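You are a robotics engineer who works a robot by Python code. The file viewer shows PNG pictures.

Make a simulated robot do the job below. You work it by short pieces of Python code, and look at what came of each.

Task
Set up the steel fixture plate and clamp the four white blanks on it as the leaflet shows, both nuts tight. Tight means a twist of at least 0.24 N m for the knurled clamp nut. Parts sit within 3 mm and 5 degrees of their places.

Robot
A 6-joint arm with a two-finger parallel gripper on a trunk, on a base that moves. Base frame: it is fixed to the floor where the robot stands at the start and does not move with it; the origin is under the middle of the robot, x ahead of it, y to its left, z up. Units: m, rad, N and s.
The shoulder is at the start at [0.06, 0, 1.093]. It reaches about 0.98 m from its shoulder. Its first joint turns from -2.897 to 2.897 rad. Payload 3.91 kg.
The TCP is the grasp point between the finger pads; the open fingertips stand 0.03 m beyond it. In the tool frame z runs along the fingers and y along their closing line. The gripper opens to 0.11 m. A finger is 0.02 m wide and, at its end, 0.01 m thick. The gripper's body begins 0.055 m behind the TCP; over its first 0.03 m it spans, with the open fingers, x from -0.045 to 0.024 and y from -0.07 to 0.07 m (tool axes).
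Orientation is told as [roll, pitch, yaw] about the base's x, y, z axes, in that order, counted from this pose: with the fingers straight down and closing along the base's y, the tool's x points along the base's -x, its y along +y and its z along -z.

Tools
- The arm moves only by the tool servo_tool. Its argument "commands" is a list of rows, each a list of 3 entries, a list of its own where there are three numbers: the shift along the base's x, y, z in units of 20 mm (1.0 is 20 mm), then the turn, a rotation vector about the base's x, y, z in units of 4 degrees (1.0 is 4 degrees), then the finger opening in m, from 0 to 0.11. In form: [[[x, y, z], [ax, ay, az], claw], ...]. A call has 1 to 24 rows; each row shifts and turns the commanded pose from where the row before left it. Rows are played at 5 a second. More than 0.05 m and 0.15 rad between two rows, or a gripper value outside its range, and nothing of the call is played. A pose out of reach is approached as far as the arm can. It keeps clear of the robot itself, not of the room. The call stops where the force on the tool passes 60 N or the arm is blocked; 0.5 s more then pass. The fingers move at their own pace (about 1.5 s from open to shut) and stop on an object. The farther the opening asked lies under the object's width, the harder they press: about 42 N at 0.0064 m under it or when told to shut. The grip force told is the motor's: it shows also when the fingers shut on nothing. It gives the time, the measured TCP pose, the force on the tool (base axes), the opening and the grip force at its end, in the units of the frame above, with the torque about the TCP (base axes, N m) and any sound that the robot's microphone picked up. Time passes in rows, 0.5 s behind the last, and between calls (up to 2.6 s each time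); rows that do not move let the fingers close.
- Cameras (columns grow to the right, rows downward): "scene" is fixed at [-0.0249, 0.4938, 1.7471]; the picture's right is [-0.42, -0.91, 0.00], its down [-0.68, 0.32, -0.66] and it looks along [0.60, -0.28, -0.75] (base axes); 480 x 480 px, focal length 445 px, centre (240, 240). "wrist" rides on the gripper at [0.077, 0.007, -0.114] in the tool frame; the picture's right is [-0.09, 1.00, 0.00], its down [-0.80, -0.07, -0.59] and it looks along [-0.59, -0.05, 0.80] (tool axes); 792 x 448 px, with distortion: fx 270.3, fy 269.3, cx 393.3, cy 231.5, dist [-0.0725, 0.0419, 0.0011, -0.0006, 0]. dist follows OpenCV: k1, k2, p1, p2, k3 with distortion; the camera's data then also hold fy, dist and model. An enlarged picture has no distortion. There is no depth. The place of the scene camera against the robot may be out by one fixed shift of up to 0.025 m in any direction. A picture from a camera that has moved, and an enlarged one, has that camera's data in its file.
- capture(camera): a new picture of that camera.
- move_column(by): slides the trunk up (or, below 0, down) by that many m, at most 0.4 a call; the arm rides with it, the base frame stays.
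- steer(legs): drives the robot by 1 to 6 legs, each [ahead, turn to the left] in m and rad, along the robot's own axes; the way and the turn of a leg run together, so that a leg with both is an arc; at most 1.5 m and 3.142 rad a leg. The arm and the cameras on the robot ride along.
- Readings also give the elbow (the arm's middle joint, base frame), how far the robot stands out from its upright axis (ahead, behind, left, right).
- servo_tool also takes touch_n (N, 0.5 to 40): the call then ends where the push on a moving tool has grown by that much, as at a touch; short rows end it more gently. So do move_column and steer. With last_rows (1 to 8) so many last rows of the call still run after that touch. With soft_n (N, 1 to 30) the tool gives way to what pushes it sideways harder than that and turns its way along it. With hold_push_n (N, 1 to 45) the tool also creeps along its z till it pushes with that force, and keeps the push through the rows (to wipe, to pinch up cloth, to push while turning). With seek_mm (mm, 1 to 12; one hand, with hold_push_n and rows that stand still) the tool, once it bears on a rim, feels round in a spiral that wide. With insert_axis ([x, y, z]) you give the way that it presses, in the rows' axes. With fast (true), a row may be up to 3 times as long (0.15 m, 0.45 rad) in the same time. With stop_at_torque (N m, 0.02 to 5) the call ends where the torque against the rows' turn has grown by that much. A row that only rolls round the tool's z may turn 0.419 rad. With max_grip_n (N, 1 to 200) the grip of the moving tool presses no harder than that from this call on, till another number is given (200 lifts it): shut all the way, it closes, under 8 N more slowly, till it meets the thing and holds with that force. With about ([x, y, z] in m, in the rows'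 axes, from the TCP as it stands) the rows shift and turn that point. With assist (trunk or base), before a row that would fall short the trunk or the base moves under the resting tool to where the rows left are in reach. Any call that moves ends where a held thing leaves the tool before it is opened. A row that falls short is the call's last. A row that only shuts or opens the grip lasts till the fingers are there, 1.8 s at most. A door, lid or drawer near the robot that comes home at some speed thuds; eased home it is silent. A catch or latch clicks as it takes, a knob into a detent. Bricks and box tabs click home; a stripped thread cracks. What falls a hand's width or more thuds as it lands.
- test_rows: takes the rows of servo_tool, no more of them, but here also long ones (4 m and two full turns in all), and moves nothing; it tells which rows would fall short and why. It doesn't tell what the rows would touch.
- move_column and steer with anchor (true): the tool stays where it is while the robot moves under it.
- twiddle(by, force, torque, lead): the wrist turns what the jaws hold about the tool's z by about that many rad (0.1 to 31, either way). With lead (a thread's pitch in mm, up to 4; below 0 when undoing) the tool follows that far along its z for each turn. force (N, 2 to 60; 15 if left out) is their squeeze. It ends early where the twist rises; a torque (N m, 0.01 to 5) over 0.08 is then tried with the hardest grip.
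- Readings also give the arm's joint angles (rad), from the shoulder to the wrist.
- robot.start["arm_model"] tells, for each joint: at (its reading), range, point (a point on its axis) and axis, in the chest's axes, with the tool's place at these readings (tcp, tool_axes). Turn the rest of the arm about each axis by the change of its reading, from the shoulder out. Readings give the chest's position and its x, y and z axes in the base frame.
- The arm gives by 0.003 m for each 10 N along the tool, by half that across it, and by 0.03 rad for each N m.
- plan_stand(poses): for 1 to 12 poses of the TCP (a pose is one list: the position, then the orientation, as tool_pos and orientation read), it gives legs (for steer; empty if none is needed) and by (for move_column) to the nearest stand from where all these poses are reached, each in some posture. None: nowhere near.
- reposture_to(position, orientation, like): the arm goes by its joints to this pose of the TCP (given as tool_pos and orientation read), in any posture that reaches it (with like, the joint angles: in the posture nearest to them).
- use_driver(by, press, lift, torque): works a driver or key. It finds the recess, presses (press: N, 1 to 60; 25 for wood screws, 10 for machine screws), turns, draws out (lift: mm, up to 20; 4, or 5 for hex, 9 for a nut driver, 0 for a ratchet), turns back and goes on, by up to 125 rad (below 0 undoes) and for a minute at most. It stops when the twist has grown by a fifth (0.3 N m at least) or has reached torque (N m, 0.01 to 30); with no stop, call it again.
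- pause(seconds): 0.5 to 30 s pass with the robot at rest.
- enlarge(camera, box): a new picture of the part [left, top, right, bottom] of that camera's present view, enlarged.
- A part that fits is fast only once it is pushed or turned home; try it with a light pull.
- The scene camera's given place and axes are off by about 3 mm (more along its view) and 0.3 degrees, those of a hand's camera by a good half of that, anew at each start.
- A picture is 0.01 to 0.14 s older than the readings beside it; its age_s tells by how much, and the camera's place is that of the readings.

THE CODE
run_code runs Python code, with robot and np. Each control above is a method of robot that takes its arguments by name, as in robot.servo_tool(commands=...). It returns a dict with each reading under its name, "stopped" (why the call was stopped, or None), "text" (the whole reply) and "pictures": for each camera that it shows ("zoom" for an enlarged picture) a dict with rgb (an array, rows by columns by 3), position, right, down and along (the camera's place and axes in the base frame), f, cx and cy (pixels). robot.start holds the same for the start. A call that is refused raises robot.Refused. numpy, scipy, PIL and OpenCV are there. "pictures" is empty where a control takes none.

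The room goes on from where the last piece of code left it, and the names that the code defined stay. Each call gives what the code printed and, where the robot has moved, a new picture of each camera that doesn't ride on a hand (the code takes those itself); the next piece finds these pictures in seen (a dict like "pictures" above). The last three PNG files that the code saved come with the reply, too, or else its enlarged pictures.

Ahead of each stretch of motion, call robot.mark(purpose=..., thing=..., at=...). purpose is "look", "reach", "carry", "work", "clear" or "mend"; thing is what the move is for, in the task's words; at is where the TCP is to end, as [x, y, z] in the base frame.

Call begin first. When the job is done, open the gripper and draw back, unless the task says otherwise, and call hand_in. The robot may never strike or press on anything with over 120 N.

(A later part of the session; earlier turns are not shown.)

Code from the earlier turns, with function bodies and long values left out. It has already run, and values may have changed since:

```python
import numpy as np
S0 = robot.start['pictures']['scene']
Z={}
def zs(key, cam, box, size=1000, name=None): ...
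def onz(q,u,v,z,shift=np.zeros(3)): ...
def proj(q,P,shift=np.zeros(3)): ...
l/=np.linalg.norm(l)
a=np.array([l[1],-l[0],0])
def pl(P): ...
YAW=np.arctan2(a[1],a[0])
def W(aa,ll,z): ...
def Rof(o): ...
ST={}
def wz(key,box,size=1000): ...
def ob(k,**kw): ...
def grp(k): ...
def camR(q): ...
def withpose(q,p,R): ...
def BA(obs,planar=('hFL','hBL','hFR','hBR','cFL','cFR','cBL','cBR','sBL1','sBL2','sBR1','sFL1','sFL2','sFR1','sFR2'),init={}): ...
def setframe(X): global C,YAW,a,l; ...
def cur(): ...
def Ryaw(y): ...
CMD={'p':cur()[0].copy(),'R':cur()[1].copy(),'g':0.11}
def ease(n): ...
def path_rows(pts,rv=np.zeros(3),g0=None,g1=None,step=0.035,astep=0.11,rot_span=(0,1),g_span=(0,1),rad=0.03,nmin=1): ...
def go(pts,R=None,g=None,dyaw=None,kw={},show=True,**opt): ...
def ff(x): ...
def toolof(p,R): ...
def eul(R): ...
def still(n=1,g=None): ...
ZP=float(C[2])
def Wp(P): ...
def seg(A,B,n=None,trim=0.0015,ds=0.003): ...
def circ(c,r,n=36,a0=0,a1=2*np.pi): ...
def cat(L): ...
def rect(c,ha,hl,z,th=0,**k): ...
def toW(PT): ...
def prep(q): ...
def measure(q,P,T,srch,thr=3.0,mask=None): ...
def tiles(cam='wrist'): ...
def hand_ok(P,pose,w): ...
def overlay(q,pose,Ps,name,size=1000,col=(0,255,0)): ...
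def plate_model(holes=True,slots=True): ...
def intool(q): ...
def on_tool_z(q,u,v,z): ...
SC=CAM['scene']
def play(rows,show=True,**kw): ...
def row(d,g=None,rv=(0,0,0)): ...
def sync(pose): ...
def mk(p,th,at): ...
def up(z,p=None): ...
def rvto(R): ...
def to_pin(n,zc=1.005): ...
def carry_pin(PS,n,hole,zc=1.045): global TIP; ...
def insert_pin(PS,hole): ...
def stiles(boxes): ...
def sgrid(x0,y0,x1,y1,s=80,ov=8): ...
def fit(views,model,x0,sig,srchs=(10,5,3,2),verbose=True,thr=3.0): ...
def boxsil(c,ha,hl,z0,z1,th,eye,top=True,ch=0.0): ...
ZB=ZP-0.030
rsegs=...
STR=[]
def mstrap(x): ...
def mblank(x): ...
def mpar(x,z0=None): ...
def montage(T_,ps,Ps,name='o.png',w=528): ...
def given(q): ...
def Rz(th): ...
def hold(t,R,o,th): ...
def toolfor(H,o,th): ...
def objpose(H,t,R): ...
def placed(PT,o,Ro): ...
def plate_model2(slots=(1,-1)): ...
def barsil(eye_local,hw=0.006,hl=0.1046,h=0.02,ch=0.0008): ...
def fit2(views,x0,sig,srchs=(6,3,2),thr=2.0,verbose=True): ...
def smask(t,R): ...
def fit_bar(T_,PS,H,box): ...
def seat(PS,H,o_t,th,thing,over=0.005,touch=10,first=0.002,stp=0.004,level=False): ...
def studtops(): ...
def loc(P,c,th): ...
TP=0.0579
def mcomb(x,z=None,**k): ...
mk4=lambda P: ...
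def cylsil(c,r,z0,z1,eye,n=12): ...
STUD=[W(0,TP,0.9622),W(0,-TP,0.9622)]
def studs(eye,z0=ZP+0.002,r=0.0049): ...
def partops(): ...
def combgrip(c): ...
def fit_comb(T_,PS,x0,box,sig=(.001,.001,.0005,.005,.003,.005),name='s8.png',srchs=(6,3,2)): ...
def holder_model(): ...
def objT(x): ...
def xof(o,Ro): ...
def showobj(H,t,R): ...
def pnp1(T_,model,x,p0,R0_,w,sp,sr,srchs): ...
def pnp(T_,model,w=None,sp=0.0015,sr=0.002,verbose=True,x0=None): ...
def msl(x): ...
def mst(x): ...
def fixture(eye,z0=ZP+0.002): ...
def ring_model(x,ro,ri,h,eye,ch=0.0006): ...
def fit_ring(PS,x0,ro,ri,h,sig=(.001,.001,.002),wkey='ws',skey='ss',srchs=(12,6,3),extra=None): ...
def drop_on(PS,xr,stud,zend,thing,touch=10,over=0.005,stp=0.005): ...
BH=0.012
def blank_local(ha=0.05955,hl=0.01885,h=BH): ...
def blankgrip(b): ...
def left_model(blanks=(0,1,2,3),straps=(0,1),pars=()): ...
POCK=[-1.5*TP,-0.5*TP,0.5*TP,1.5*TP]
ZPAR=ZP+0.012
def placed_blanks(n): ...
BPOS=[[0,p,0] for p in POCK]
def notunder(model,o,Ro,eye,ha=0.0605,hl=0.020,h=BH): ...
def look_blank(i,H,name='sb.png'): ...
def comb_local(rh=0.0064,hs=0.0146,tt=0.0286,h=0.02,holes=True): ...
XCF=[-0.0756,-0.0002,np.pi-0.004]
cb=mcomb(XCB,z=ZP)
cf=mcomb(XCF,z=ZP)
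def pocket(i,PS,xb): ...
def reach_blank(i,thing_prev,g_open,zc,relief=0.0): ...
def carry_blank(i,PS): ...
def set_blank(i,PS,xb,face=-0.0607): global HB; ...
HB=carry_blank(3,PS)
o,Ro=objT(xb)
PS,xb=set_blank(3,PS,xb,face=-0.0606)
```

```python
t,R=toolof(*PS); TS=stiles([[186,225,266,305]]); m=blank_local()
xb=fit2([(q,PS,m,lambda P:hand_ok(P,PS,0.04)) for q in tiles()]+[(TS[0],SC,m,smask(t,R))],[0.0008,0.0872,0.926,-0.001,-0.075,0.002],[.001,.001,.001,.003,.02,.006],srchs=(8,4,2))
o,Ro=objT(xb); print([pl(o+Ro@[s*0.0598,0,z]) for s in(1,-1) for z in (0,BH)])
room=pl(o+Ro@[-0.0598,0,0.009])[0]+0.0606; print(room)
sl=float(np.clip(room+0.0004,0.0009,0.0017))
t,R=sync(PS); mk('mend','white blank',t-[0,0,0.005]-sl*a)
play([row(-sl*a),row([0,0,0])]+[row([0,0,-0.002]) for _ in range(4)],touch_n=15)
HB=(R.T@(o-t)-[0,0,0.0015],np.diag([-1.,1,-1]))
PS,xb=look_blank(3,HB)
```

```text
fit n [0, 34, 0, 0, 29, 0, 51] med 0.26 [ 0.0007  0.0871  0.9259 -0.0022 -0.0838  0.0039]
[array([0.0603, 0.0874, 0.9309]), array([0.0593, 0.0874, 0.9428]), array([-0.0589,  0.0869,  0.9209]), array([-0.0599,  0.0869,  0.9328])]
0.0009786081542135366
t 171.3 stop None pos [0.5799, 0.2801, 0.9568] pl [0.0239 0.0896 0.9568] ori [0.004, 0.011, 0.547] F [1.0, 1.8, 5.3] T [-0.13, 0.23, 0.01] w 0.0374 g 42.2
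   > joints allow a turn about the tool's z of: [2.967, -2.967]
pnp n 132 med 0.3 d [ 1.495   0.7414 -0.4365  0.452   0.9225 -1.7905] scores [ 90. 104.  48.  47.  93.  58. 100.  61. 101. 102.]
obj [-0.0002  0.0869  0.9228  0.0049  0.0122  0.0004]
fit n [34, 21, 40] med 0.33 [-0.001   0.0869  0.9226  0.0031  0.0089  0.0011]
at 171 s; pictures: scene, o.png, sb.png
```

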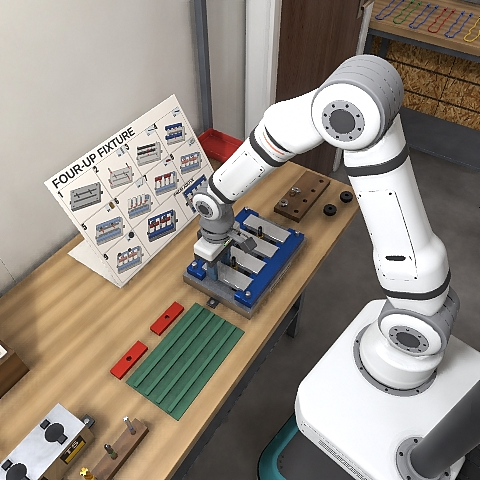

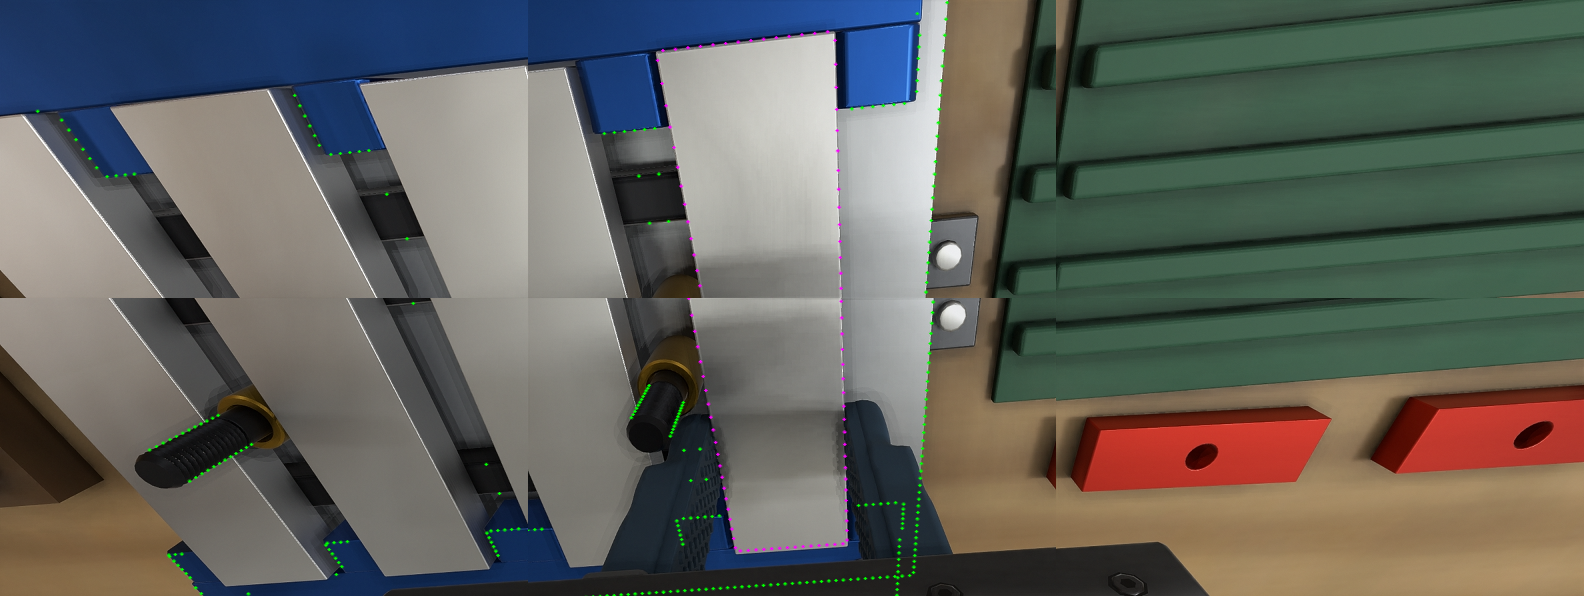

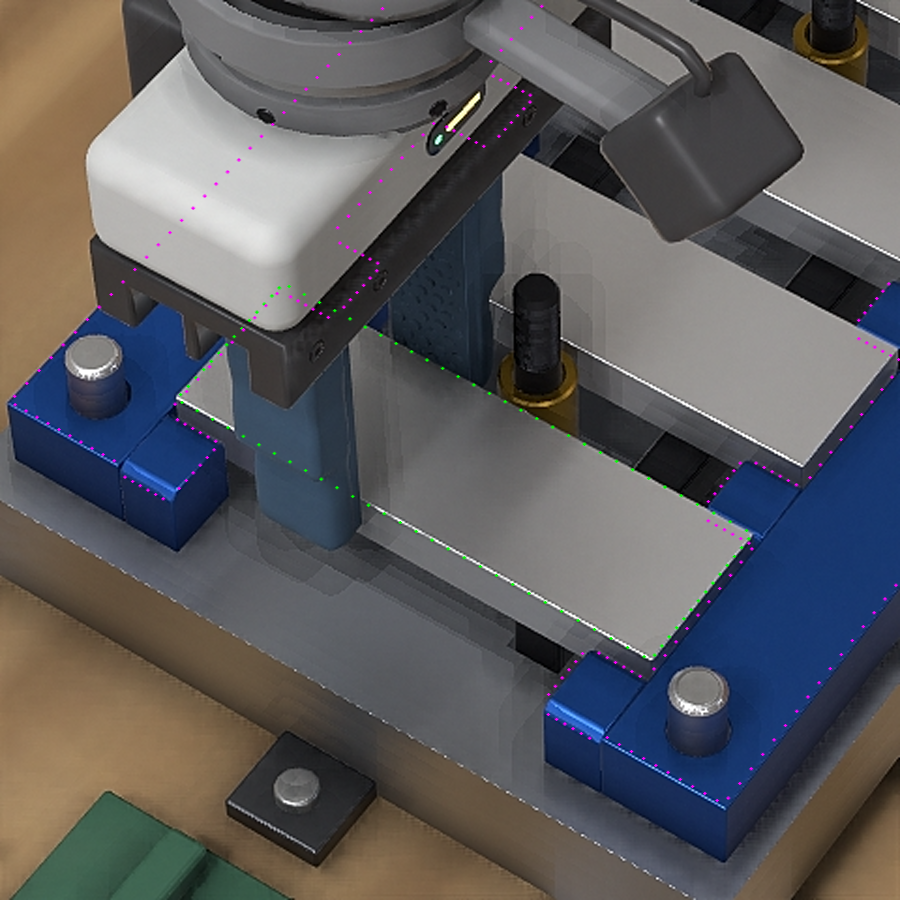

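```python
q=withpose(Z['s6b'],*SC); print('mat',pl(onz(q,136,614,ZB+0.003)),pl(onz(q,486,872,ZB+0.003)),pl(onz(q,933,279,ZB+0.003)))
sync(PS); p=CMD['p'].copy()
mk('clear','white blank',up(0.99))
play([row([0,0,0.002])]+still(1,0.046),show=False); CMD['p']=p; CMD['R']=Ryaw(YAW+0.002)
def strapgrip(s): return W(s[0],s[1],0.8929-0.0078+0.03)
def mat_model(): return toW(cat([seg((0.0245,0.165,ZB+0.003),(0.0245,0.40,ZB+0.003),30)]))
s=STR[1]; tgt=strapgrip(s); Rt=Ryaw(YAW-np.pi/2+s[2]); mk('reach','red strap',tgt)
go([up(1.02),up(1.012,tgt),tgt+[0,0,0.012]],R=Rt,g=0.037,g0=0.046,g_span=(0.4,0.7),step=0.032,rad=0.022,rot_span=(0.16,0.9),astep=0.108)
T_=tiles(); mdl=cat([mstrap(STR[0]),mstrap(STR[1])]); PS=pnp(T_,mdl); t,R=toolof(*PS); print(pl(t),eul(R)-[0,0,YAW-np.pi/2+s[2]],'tgt in tool',R.T@(tgt-t))
montage(T_,PS,mdl[0]); zs('ss','scene',[180,195,310,325]);
```

```text
mat [0.0345 0.4011 0.8838] [-0.1044  0.4012  0.8838] [-0.1046  0.1667  0.8838]
t 176.9 stop None pos [0.5317, 0.4292, 0.9257] pl [0.0594 0.2422 0.9257] ori [-0.001, -0.001, -1.052] F [0.6, -1.1, -0.1] T [-0.01, -0.01, 0.02] w 0.0368 g 0.1
   > joints allow a turn about the tool's z of: [1.047, -4.887]
pnp n 103 med 0.24 d [ 0.0091 -1.0914  1.4709  0.1797  0.1475 -0.9548] scores [71. 70. 67. 73. 72. 45. 46. 71. 71. 57.]
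[0.0568 0.2382 0.9257] [-0.0031  0.0016  0.0059] tgt in tool [0.0002 0.0024 0.0106]
at 177 s; pictures: scene, o.png, ss.png
```

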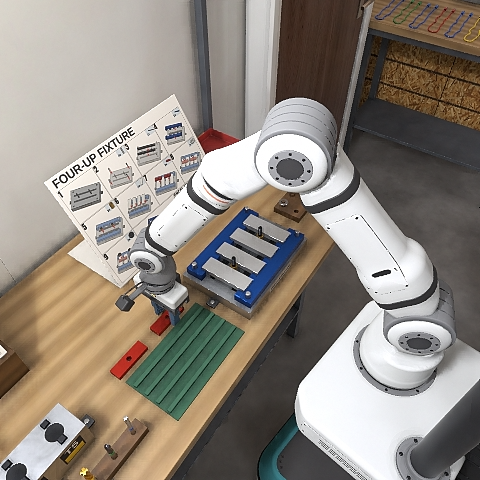

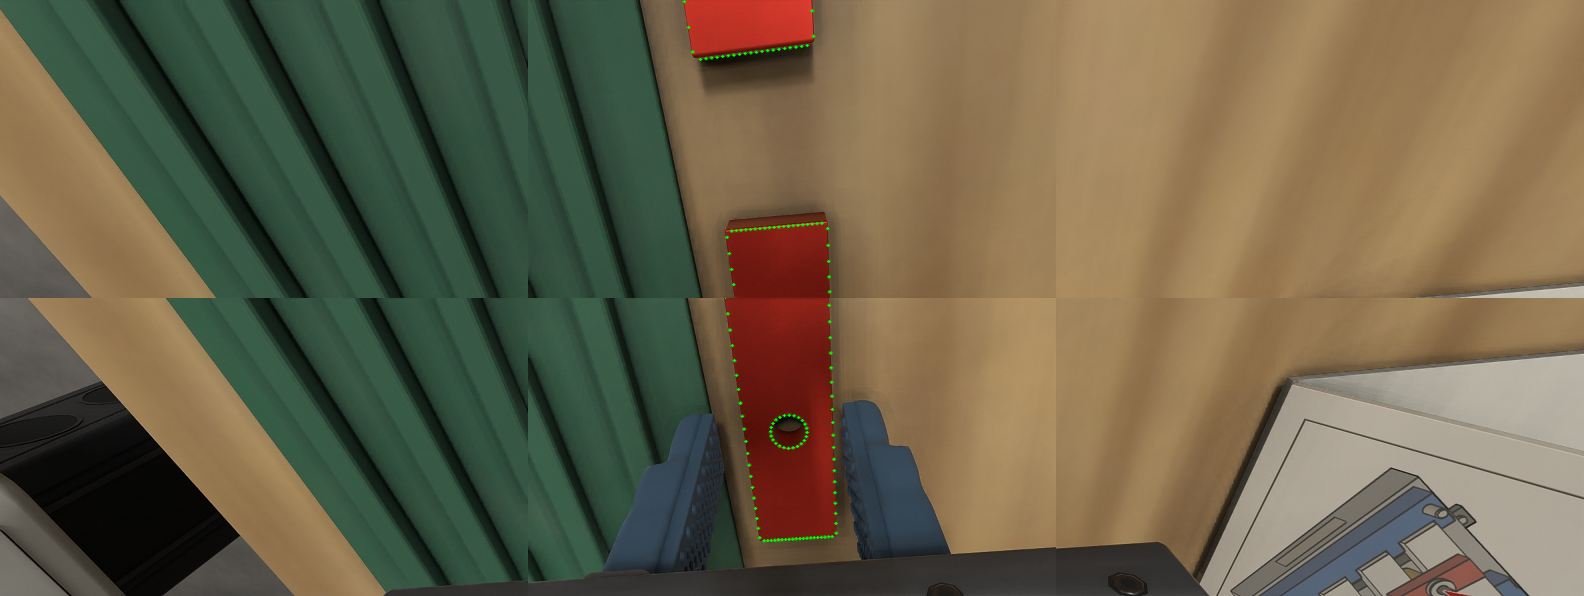

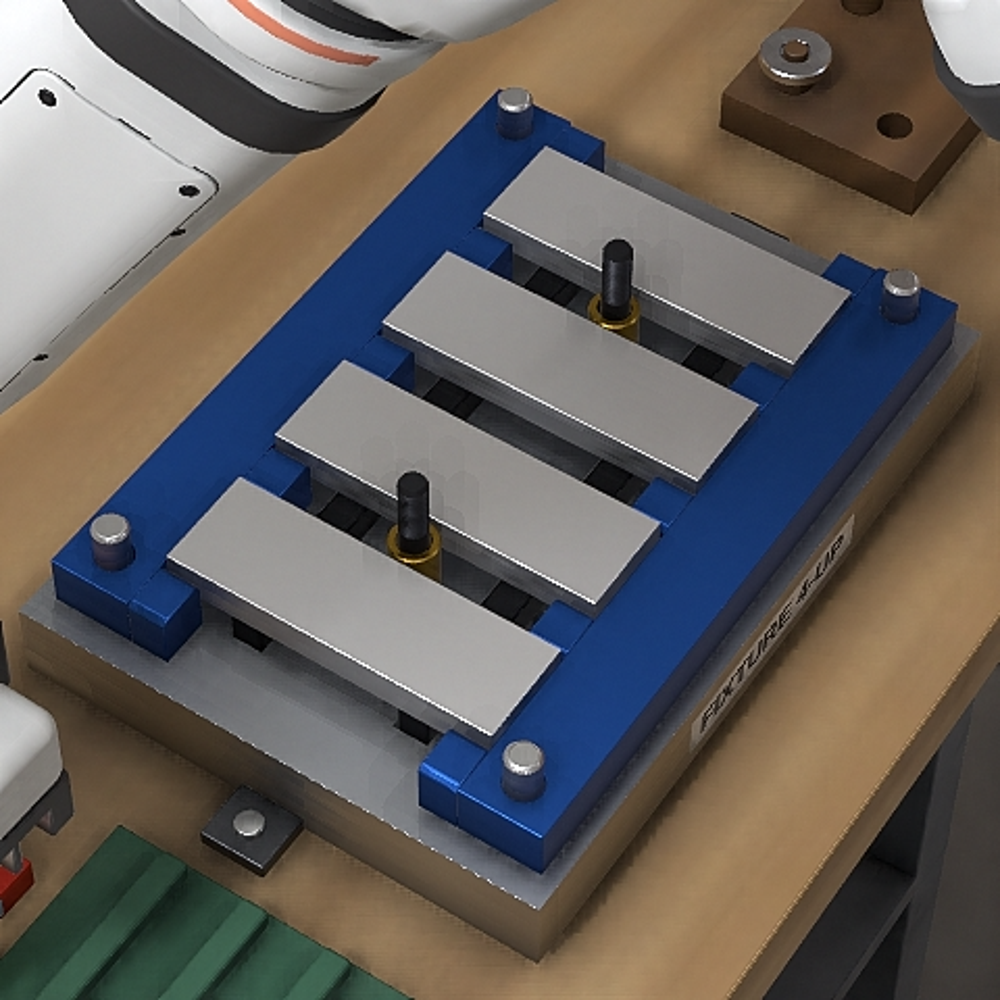

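```python
TS=sgrid(190,205,300,300)
for k in range(4):
    BPOS[k]=fit([(q_,SC) for q_ in TS],lambda x:placed(blank_local(),W(x[0],x[1],ZPAR+x[3]),Rz(YAW+x[2])),[-0.0005,POCK[k],0,0],[.001,.001,.005,.0002],srchs=(4,2))
cfx=fit([(q_,SC) for q_ in sgrid(228,222,310,312)],lambda x:mcomb(x,z=ZP),XCF,[.001,.001,.005],srchs=(4,2))
def assembled(eye):
    m=cat([plate_model2(()),cb,cf])
    for k in range(4): m=notunder(m,W(0,POCK[k],ZPAR),Rz(YAW),eye)
    return cat([m,studs(eye,0.950)]+placed_blanks(4))
SH_=0.012
def strap_local(): return cat([seg(A,B,24 if i%2 else 10) for i,(A,B) in enumerate(rsegs(np.array([0,0,0,0.0138,0.0426,SH_])))]+[circ((0,0,SH_),0.0057,24)])
def carry_strap(i,PS,stud):
    t,R=sync(PS); s=STR[i]; tgt=strapgrip(s)+[0,0,0.0004]; Rt=Ryaw(YAW-np.pi/2+s[2]); d=tgt-t; mk('reach','red strap',tgt)
    play([row(d*[1,1,0.4],rv=rvto(Rt)*0.6),row(d*[0,0,0.6]),row([0,0,0]),row([0,0,0],0.0)])
    H=(np.array([0,0,0.0346]),Ryaw(YAW-np.pi/2).T@Rz(YAW))
    tgt,Rt=toolfor(H,up(0.9627+0.006,stud),0); mk('carry','red strap',tgt)
    go([up(1.016),up(1.016,tgt),tgt],R=Rt,step=0.03,rad=0.025,rot_span=(0.25,0.8))
    return H
def look_strap(H,extra=[],name='sb.png'):
    T_=tiles(); eye=given(T_[0])[0]; t,R=toolof(*given(T_[0])); o,Ro=objpose(H,t,R)
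    mdl=assembled(eye)
    for oo in extra: mdl=notunder(mdl,*oo,eye,0.014,0.043,SH_)
    mdl=notunder(mdl,o,Ro,eye,0.015,0.044,SH_)
    ps=pnp(T_,mdl); t,R=toolof(*ps); o,Ro=showobj(H,t,R)
    uv=proj(withpose(S0,*SC),o); box=[int(uv[0])-30,int(uv[1])-30,int(uv[0])+30,int(uv[1])+30]
    TS=stiles([box]); m=strap_local()
    x=fit2([(q,ps,m,lambda P:hand_ok(P,ps,ST['gripper_width']+0.002)) for q in (T_[1],T_[4])]+[(TS[0],SC,m,smask(t,R))],xof(o,Ro),[.001,.001,.001,.003,.004,.006],srchs=(8,4,2))
    P=placed(m,*objT(x))[0]; montage(T_,ps,[mdl[0],P]); overlay(TS[0],SC,[P,studs(SC[0],0.94)[0]],name,800)
    return ps,x
HT=carry_strap(1,PS,STUD[0])
PS,xs=look_strap(HT)
```

```text
fit n 207 med 0.22 [-0.001  -0.087   0.0031  0.0001]
fit n 285 med 0.29 [-0.0007 -0.0285  0.0056  0.0002]
fit n 279 med 0.26 [-0.0001  0.0294  0.0019  0.0002]
fit n 213 med 0.22 [-0.001   0.0869  0.0034  0.0002]
fit n 585 med 0.17 [-0.0762  0.0001  3.1415]
t 178.3 stop None pos [0.5357, 0.4303, 0.9145] pl [0.0634 0.2411 0.9145] ori [0.001, 0.001, -1.059] F [-0.6, 0.4, 0.3] T [0.01, 0.0, -0.02] w 0.0278 g 41.7
   > mean force: [-0.1, 0.16, 0.15]
   > joints allow a turn about the tool's z of: [1.047, -4.887]
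t 180.9 stop None pos [0.5762, 0.2442, 1.002] pl [0.0023 0.0607 1.002 ] ori [0.009, 0.0, -1.029] F [0.1, -1.3, -1.0] T [-0.03, 0.02, 0.0] w 0.0278 g 42.1
   > joints allow a turn about the tool's z of: [1.396, -4.538]
pnp n 324 med 0.22 d [ 0.2728 -0.5582 -0.676   0.0353  1.3888  0.2139] scores [257. 257. 258. 265. 257. 254. 133. 257. 259. 259.]
obj [ 0.0003  0.0569  0.966   0.0036 -0.0073 -0.0032]
fit n [15, 57, 47] med 0.23 [ 0.0004  0.0582  0.9675  0.0037 -0.0081 -0.0011]
at 181 s; pictures: scene, o.png, sb.png
```

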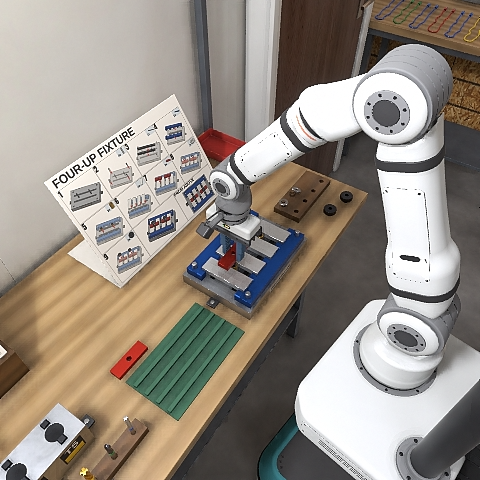

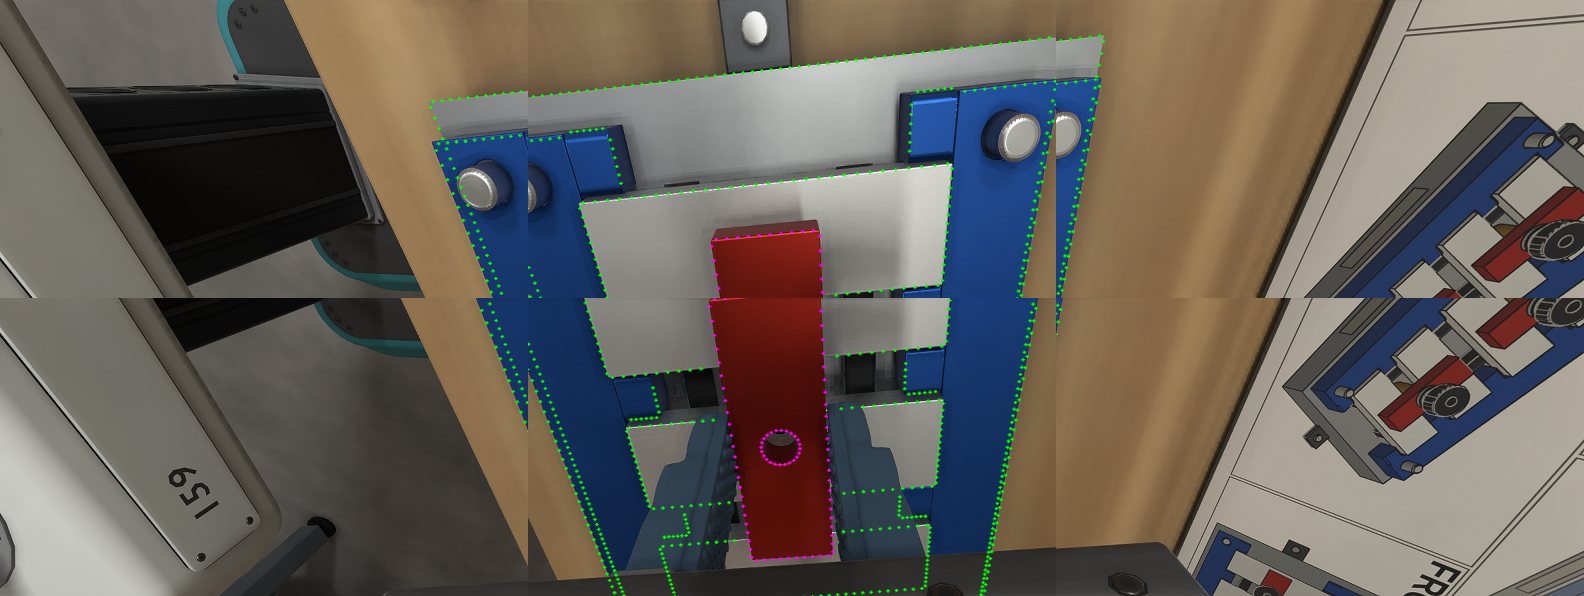

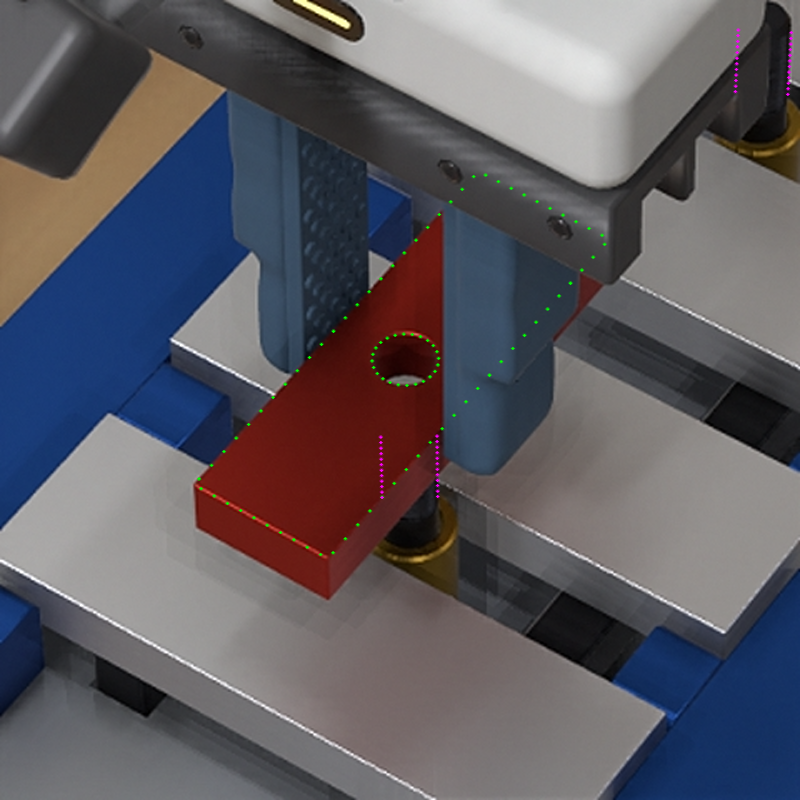

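```python
ZBL=0.9350
def set_strap(PS,xs,stud,extra=[]):
    global HT
    t,R=toolof(*PS); o,Ro=objT(xs); HT=(R.T@(o-t),R.T@Ro)
    drop_on(PS,xs,stud,ZBL,'red strap',touch=8,stp=0.004)
    return look_strap(HT,extra)
xs[:2]=0.7*xs[:2]+0.3*np.array([0,TP])
PS,xs=set_strap(PS,xs,STUD[0]); XS1=xs.copy()
```

```text
d [-0.0001 -0.0003 -0.0325]
t 183.4 stop stopped in row 10: the force on the tool changed by as much as was asked; the commanded pose now lies on the row's line, as far along as the tool got pos [0.576, 0.2442, 0.9755] pl [0.0021 0.0608 0.9755] ori [0.01, -0.001, -1.031] F [0.6, 0.6, 2.6] T [-0.01, 0.05, 0.0] w 0.0278 g 41.7
   > joints allow a turn about the tool's z of: [1.396, -4.538]
   > stopped in row 10: the force on the tool changed by as much as was asked; the commanded pose now lies on the row's line, as far along as the tool got
pnp n 307 med 0.16 d [ 0.8853  0.1143 -1.486   0.1367  1.0149 -1.9643] scores [255. 261.  71. 133. 258. 252. 254. 257. 258. 255.]
obj [ 0.0005  0.0587  0.9407  0.0029 -0.0084 -0.0013]
fit n [19, 48, 42] med 0.1 [ 0.0006  0.0587  0.9408  0.003  -0.0083 -0.0011]
at 183 s; pictures: scene, o.png, sb.png
```

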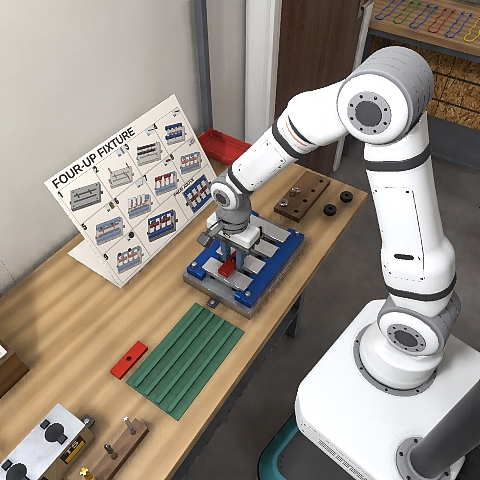

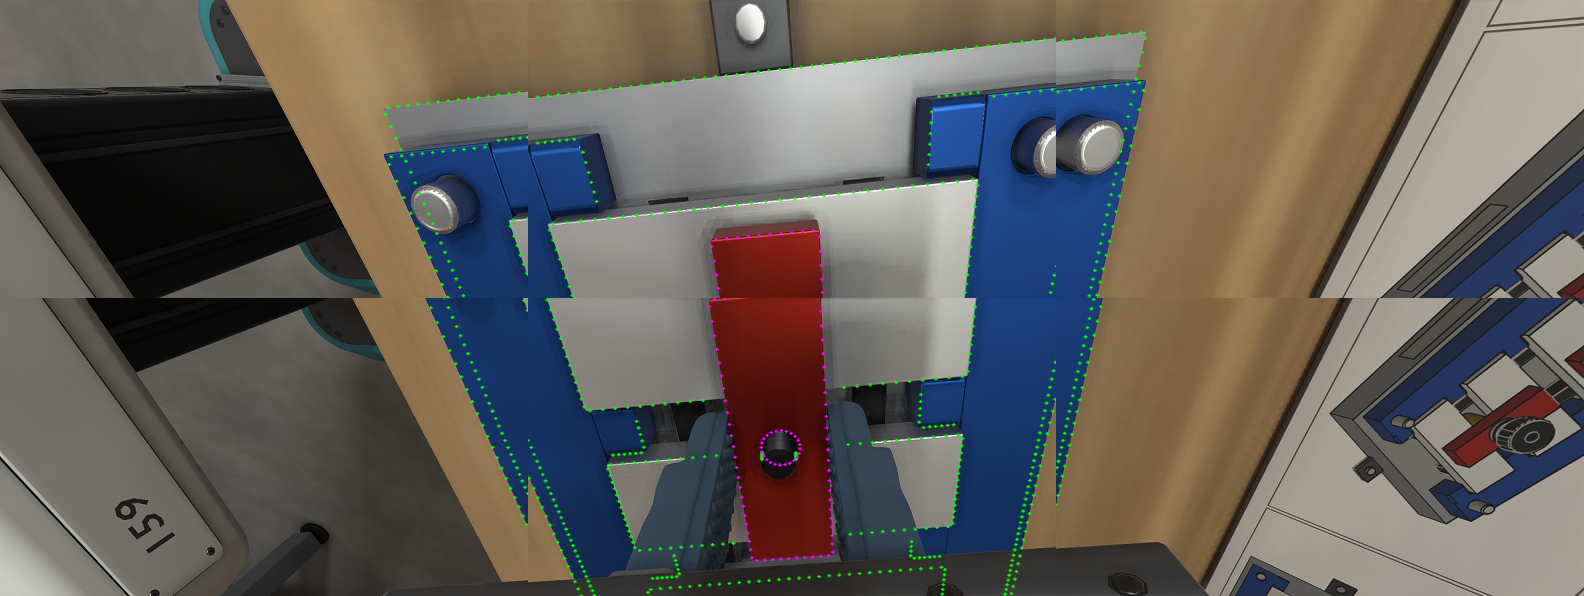

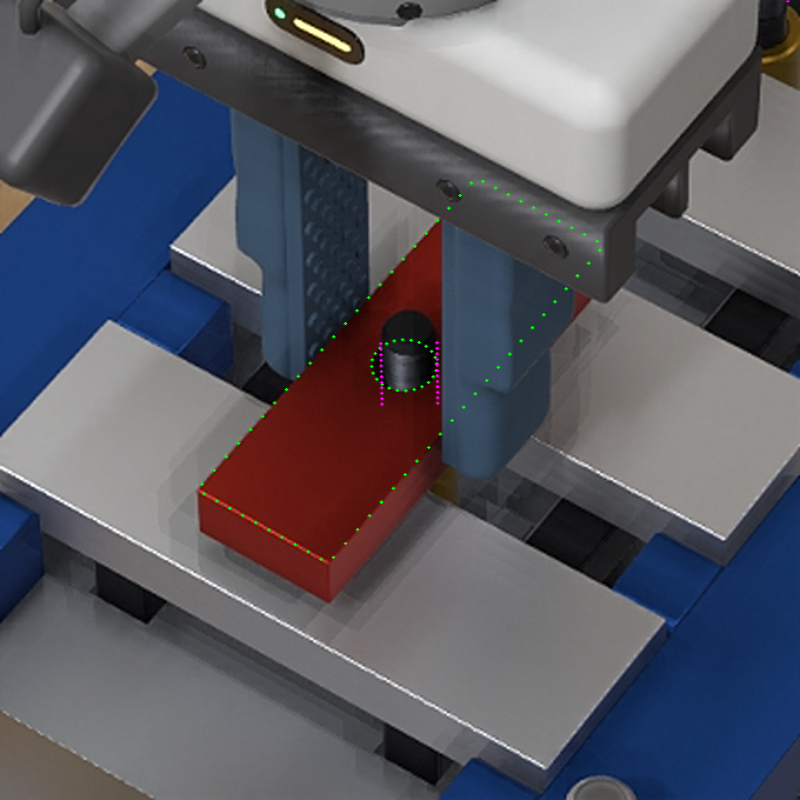

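```python
t,R=sync(PS); d=-0.0006*a-0.0008*l; mk('mend','red strap',t+d-[0,0,0.0058])
play([row(d)]+[row([0,0,-0.002]) for _ in range(5)],touch_n=9)
PS,xs=look_strap(HT); XS1=xs.copy()
```

```text
t 185.3 stop stopped in row 6: the force on the tool changed by as much as was asked; the commanded pose now lies on the row's line, as far along as the tool got pos [0.5763, 0.2429, 0.9683] pl [0.0017 0.0595 0.9683] ori [0.009, 0.001, -1.03] F [0.4, 0.4, 1.2] T [-0.04, 0.0, -0.01] w 0.0278 g 42.1
   > joints allow a turn about the tool's z of: [1.396, -4.538]
   > stopped in row 6: the force on the tool changed by as much as was asked; the commanded pose now lies on the row's line, as far along as the tool got
pnp n 314 med 0.16 d [ 0.2033 -0.0531 -0.2181  1.5721  0.0265 -0.2563] scores [266. 263. 133. 135. 272. 270. 267. 240. 267. 267.]
obj [ 0.0002  0.0573  0.9353  0.0022 -0.0079 -0.0013]
fit n [16, 47, 45] med 0.14 [ 0.0003  0.0571  0.9353  0.0035 -0.008  -0.0009]
at 185 s; pictures: scene, o.png, sb.png
```

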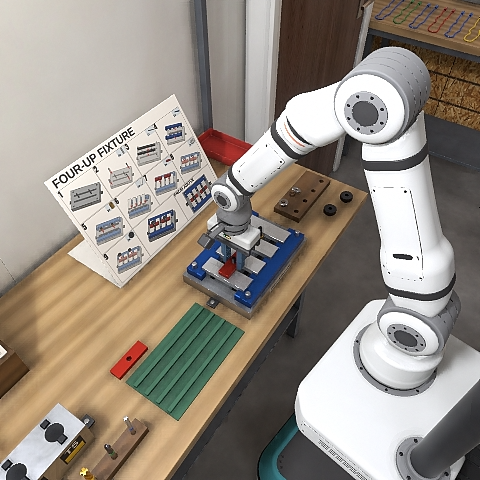

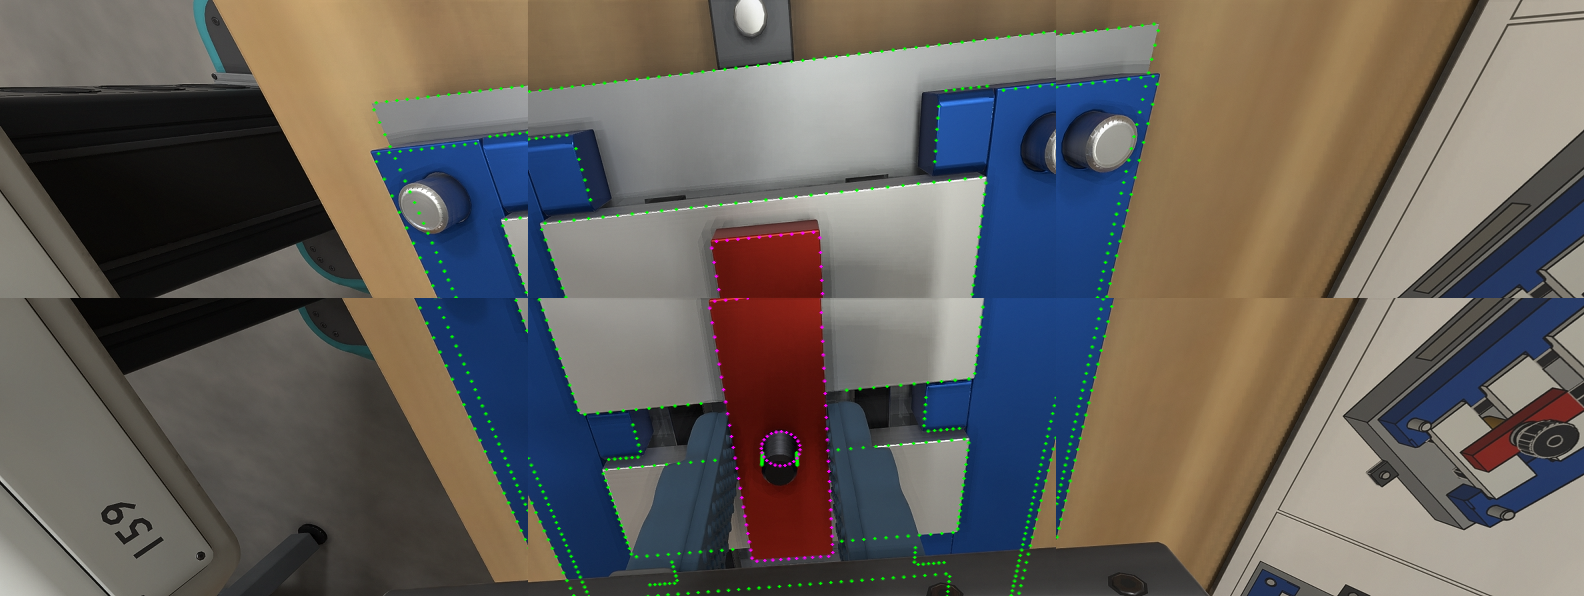

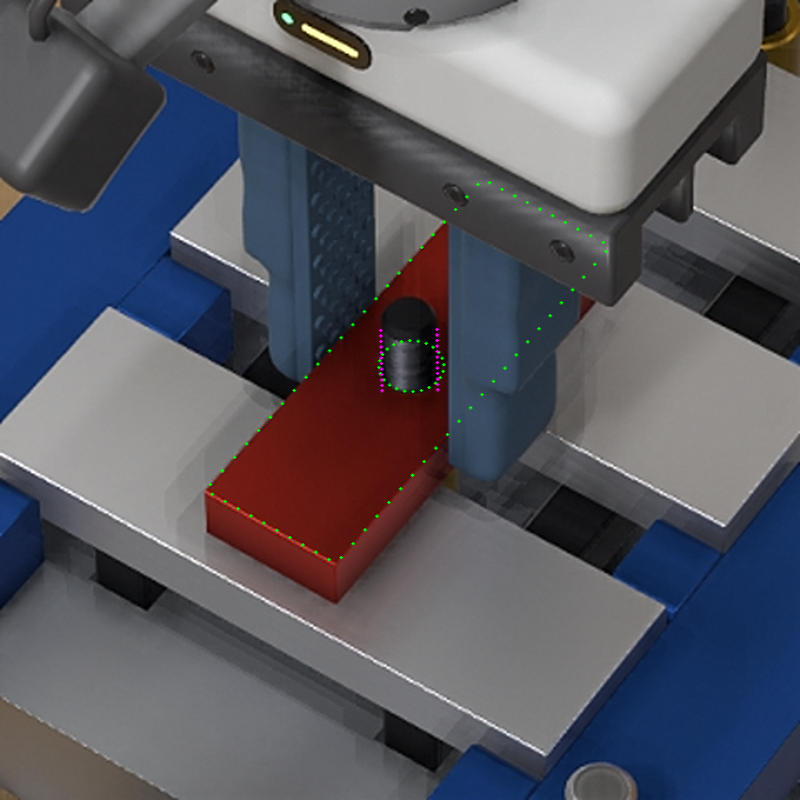

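```python
sync(PS)
mk('clear','red strap',up(0.99))
play(still(1,0.037),show=False)
s=STR[0]; tgt=strapgrip(s); Rt=Ryaw(YAW-np.pi/2+s[2]); mk('reach','red strap',tgt)
go([up(1.012),up(1.0,tgt),tgt+[0,0,0.012]],R=Rt,step=0.032,rad=0.025,rot_span=(0.16,0.9))
T_=tiles(); mdl=cat([mstrap(STR[0]),toW(cat([seg((0.0345,0.17,ZB+0.003),(0.0345,0.40,ZB+0.003),40),seg((0.0345,0.4011,ZB+0.003),(-0.104,0.4012,ZB+0.003),40)]))]); PS=pnp(T_,mdl); t,R=toolof(*PS); print(pl(t),eul(R)-[0,0,YAW-np.pi/2+s[2]],'tgt in tool',R.T@(tgt-t))
montage(T_,PS,mdl[0]);
```

```text
t 189.2 stop None pos [0.4722, 0.5361, 0.9271] pl [0.0635 0.3645 0.9271] ori [-0.001, -0.003, -1.031] F [-0.1, -0.2, -0.1] T [-0.01, 0.06, -0.02] w 0.0376 g 0.0
   > joints allow a turn about the tool's z of: [0.873, -5.061]
pnp n 142 med 0.17 d [ 1.233  -3.2356 -2.0025  0.1014 -0.5732 -1.6767] scores [100.  88. 120. 124. 105.  51.  50. 117.  97.  53.]
[0.0601 0.3599 0.9256] [-0.0003 -0.0019  0.0059] tgt in tool [0.0012 0.0002 0.0105]
at 189 s; pictures: scene, o.png
```

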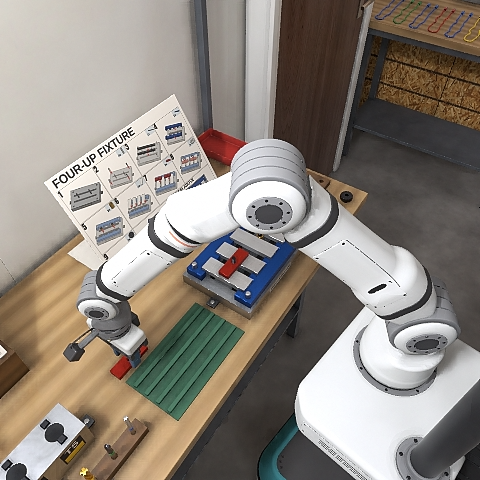

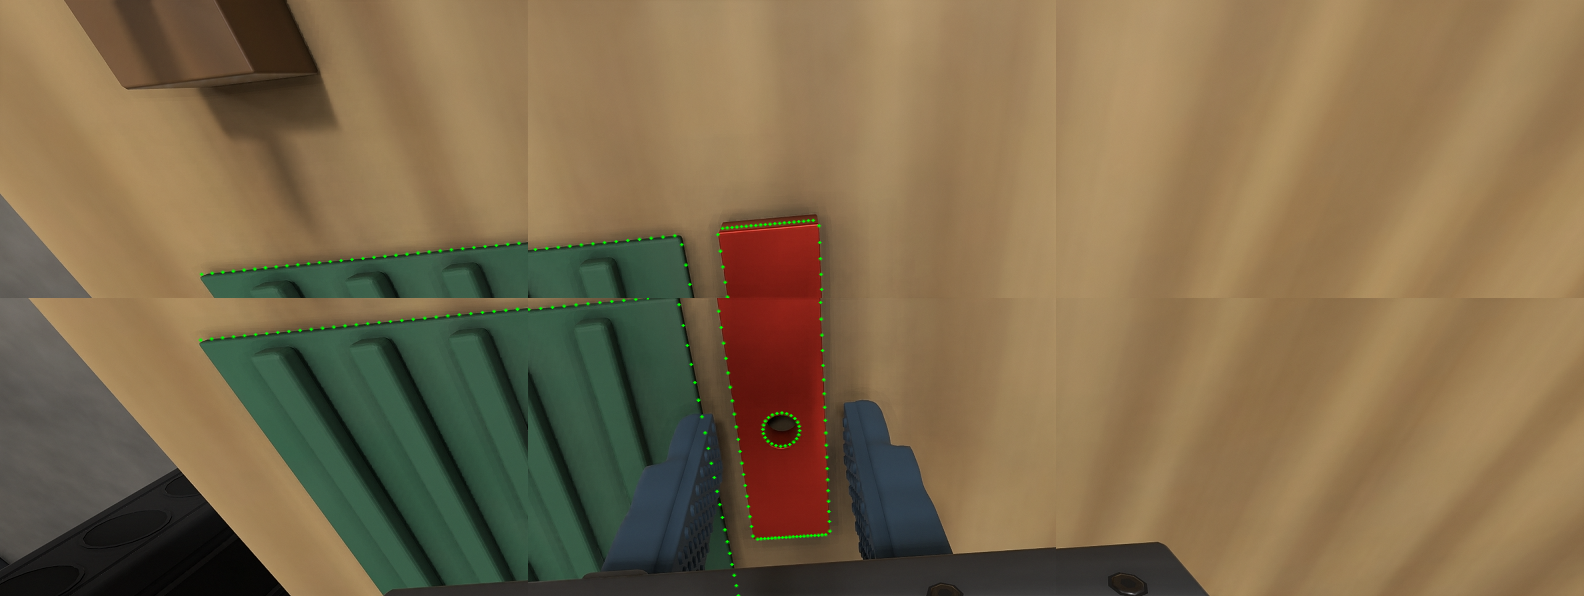

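```python
PS=pnp(T_,mstrap(STR[0])); t,R=toolof(*PS); print(pl(t),'tgt in tool',R.T@(tgt-t))
HT=carry_strap(0,PS,STUD[1])
S1=(W(*XS1[:2],ZBL),Rz(YAW+XS1[5]))
PS,xs=look_strap(HT,[S1])
```

```text
pnp n 97 med 0.3 d [ 0.4267 -1.8494 -0.5368 -1.3862 -0.9736  0.0722] scores [66. 67. 81. 80. 80. 61. 50. 81. 79. 68.]
[0.0602 0.3613 0.9272] tgt in tool [-0.0002  0.0001  0.0121]
t 190.6 stop None pos [0.4709, 0.5386, 0.917] pl [0.0637 0.3673 0.917 ] ori [-0.001, -0.004, -1.04] F [-0.3, -0.3, 0.9] T [-0.04, -0.03, 0.0] w 0.0274 g 41.9
   > mean force: [-0.26, -0.18, 0.26]
   > joints allow a turn about the tool's z of: [0.873, -5.061]
t 194.7 stop None pos [0.6345, 0.1471, 1.0037] pl [ 0.0022 -0.0526  1.0037] ori [0.001, 0.005, -1.033] F [-0.2, -0.2, -1.2] T [-0.03, -0.03, -0.03] w 0.0274 g 41.9
   > joints allow a turn about the tool's z of: [1.745, -4.189]
pnp n 281 med 0.17 d [ 1.249   0.4041 -0.9479 -2.008   1.3519 -0.5397] scores [229. 230. 232. 230. 229. 181. 236. 230. 231. 226.]
obj [-0.0004 -0.0566  0.9685  0.0024  0.0036 -0.0045]
fit n [18, 57, 44] med 0.27 [-0.0004 -0.0567  0.9675  0.0034  0.0042 -0.0027]
at 195 s; pictures: scene, o.png, sb.png
```

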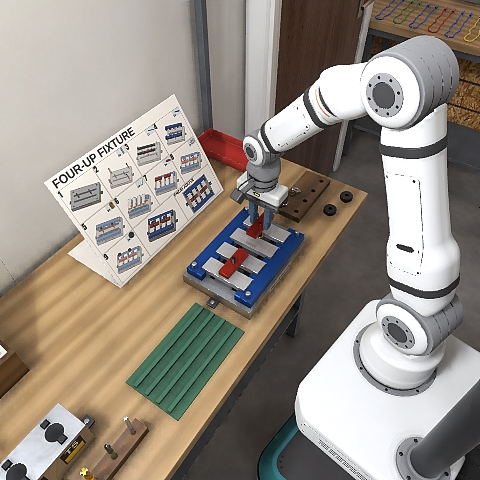

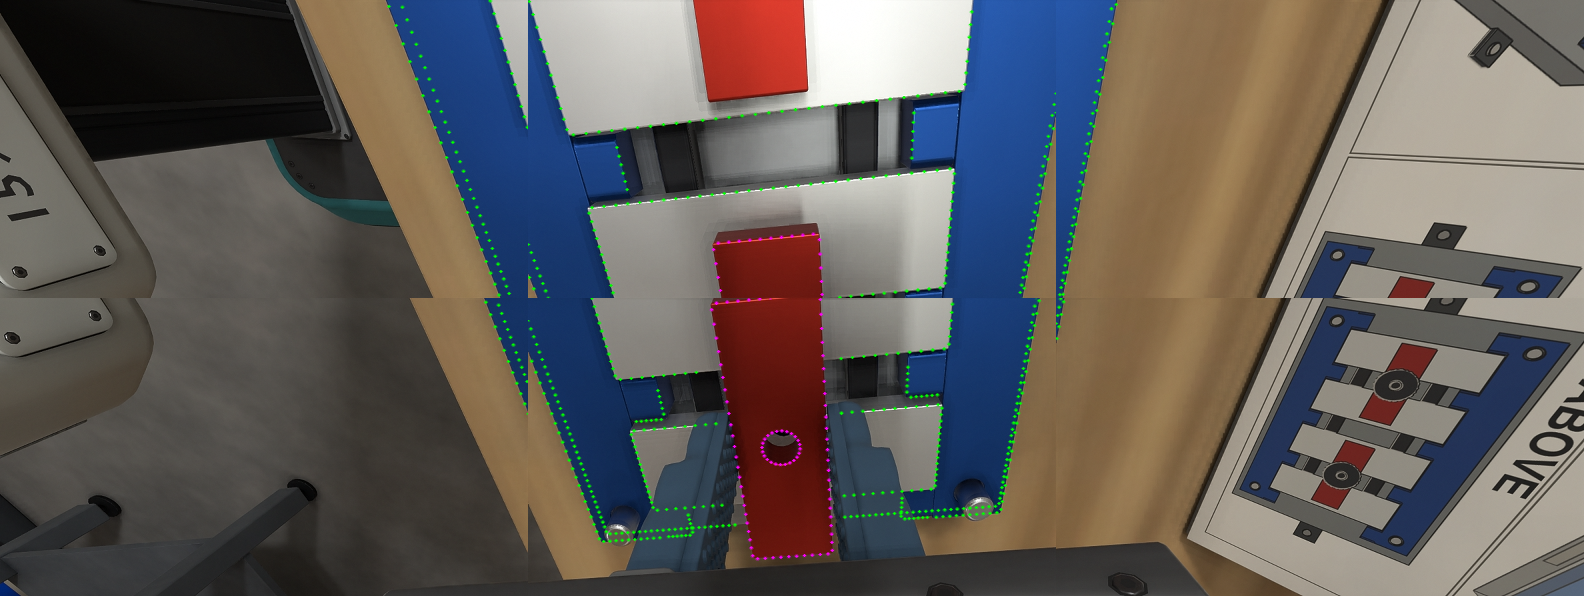

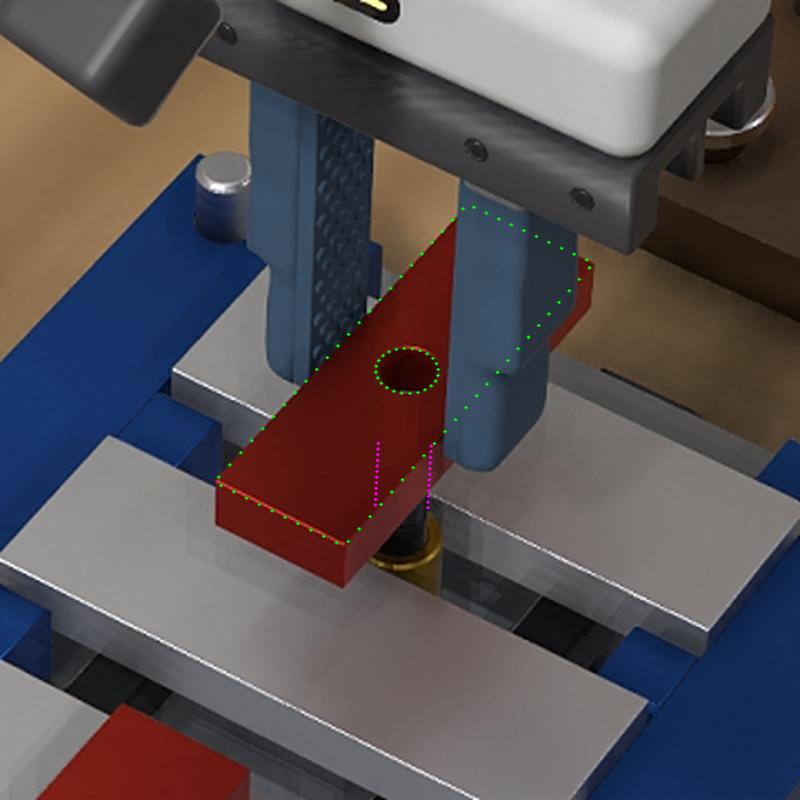

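```python
t,R=sync(PS); o,Ro=objT(xs); HT=(R.T@(o-t),R.T@Ro); d=up(0.9440,STUD[1])-o; mk('carry','red strap',t+up(ZBL,STUD[1])-o)
play([row([d[0],d[1],-0.002])]+[row([0,0,(d[2]+0.002)/5]) for _ in range(5)],touch_n=8)
PS,xs=look_strap(HT,[S1])
if not ST['stopped']:
    t,R=sync(PS); e=up(0,STUD[1])-W(xs[0],xs[1],0); e=e*0.75 if np.linalg.norm(e)>0.0004 else e*0; print('e',e)
    n=int(np.ceil((xs[2]-ZBL+0.004)/0.003))
    play([row(e+[0,0,-0.001])]+[row([0,0,-0.003]) for _ in range(n)],touch_n=8)
    PS,xs=look_strap(HT,[S1])
XS2=xs.copy()
```

```text
t 196.4 stop None pos [0.6361, 0.1447, 0.9804] pl [ 0.0024 -0.0555  0.9804] ori [0.001, 0.005, -1.033] F [-0.9, 0.0, -1.1] T [0.0, 0.03, -0.03] w 0.0274 g 41.8
   > joints allow a turn about the tool's z of: [1.745, -4.189]
pnp n 238 med 0.21 d [-1.3912  0.8818 -0.2197 -2.5171  0.2433 -0.657 ] scores [191. 187. 190. 196.  18. 193. 193. 150. 187. 195.]
obj [ 0.0003 -0.0583  0.944   0.0053  0.003  -0.0022]
fit n [17, 46, 48] med 0.26 [ 0.0003 -0.0583  0.944   0.0047  0.0033 -0.002 ]
e [-0.0004  0.0001  0.    ]
t 198.2 stop stopped in row 6: the force on the tool changed by as much as was asked; the commanded pose now lies on the row's line, as far along as the tool got pos [0.6374, 0.1456, 0.9711] pl [ 0.0039 -0.0554  0.9711] ori [0.004, -0.001, -1.03] F [0.8, 0.3, 2.0] T [0.03, 0.03, 0.0] w 0.0274 g 42.1
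   > joints allow a turn about the tool's z of: [1.745, -4.189]
   > stopped in row 6: the force on the tool changed by as much as was asked; the commanded pose now lies on the row's line, as far along as the tool got
pnp n 267 med 0.21 d [-0.1007  1.0671 -1.4049 -2.8127 -0.4068 -0.0423] scores [215. 212.  41.  71. 209. 220. 215. 153. 210. 208.]
obj [ 0.0004 -0.0582  0.9352 -0.0008  0.0002 -0.0017]
fit n [16, 50, 48] med 0.29 [ 0.0004 -0.0585  0.9352  0.0007  0.     -0.0012]
at 198 s; pictures: scene, o.png, sb.png
```

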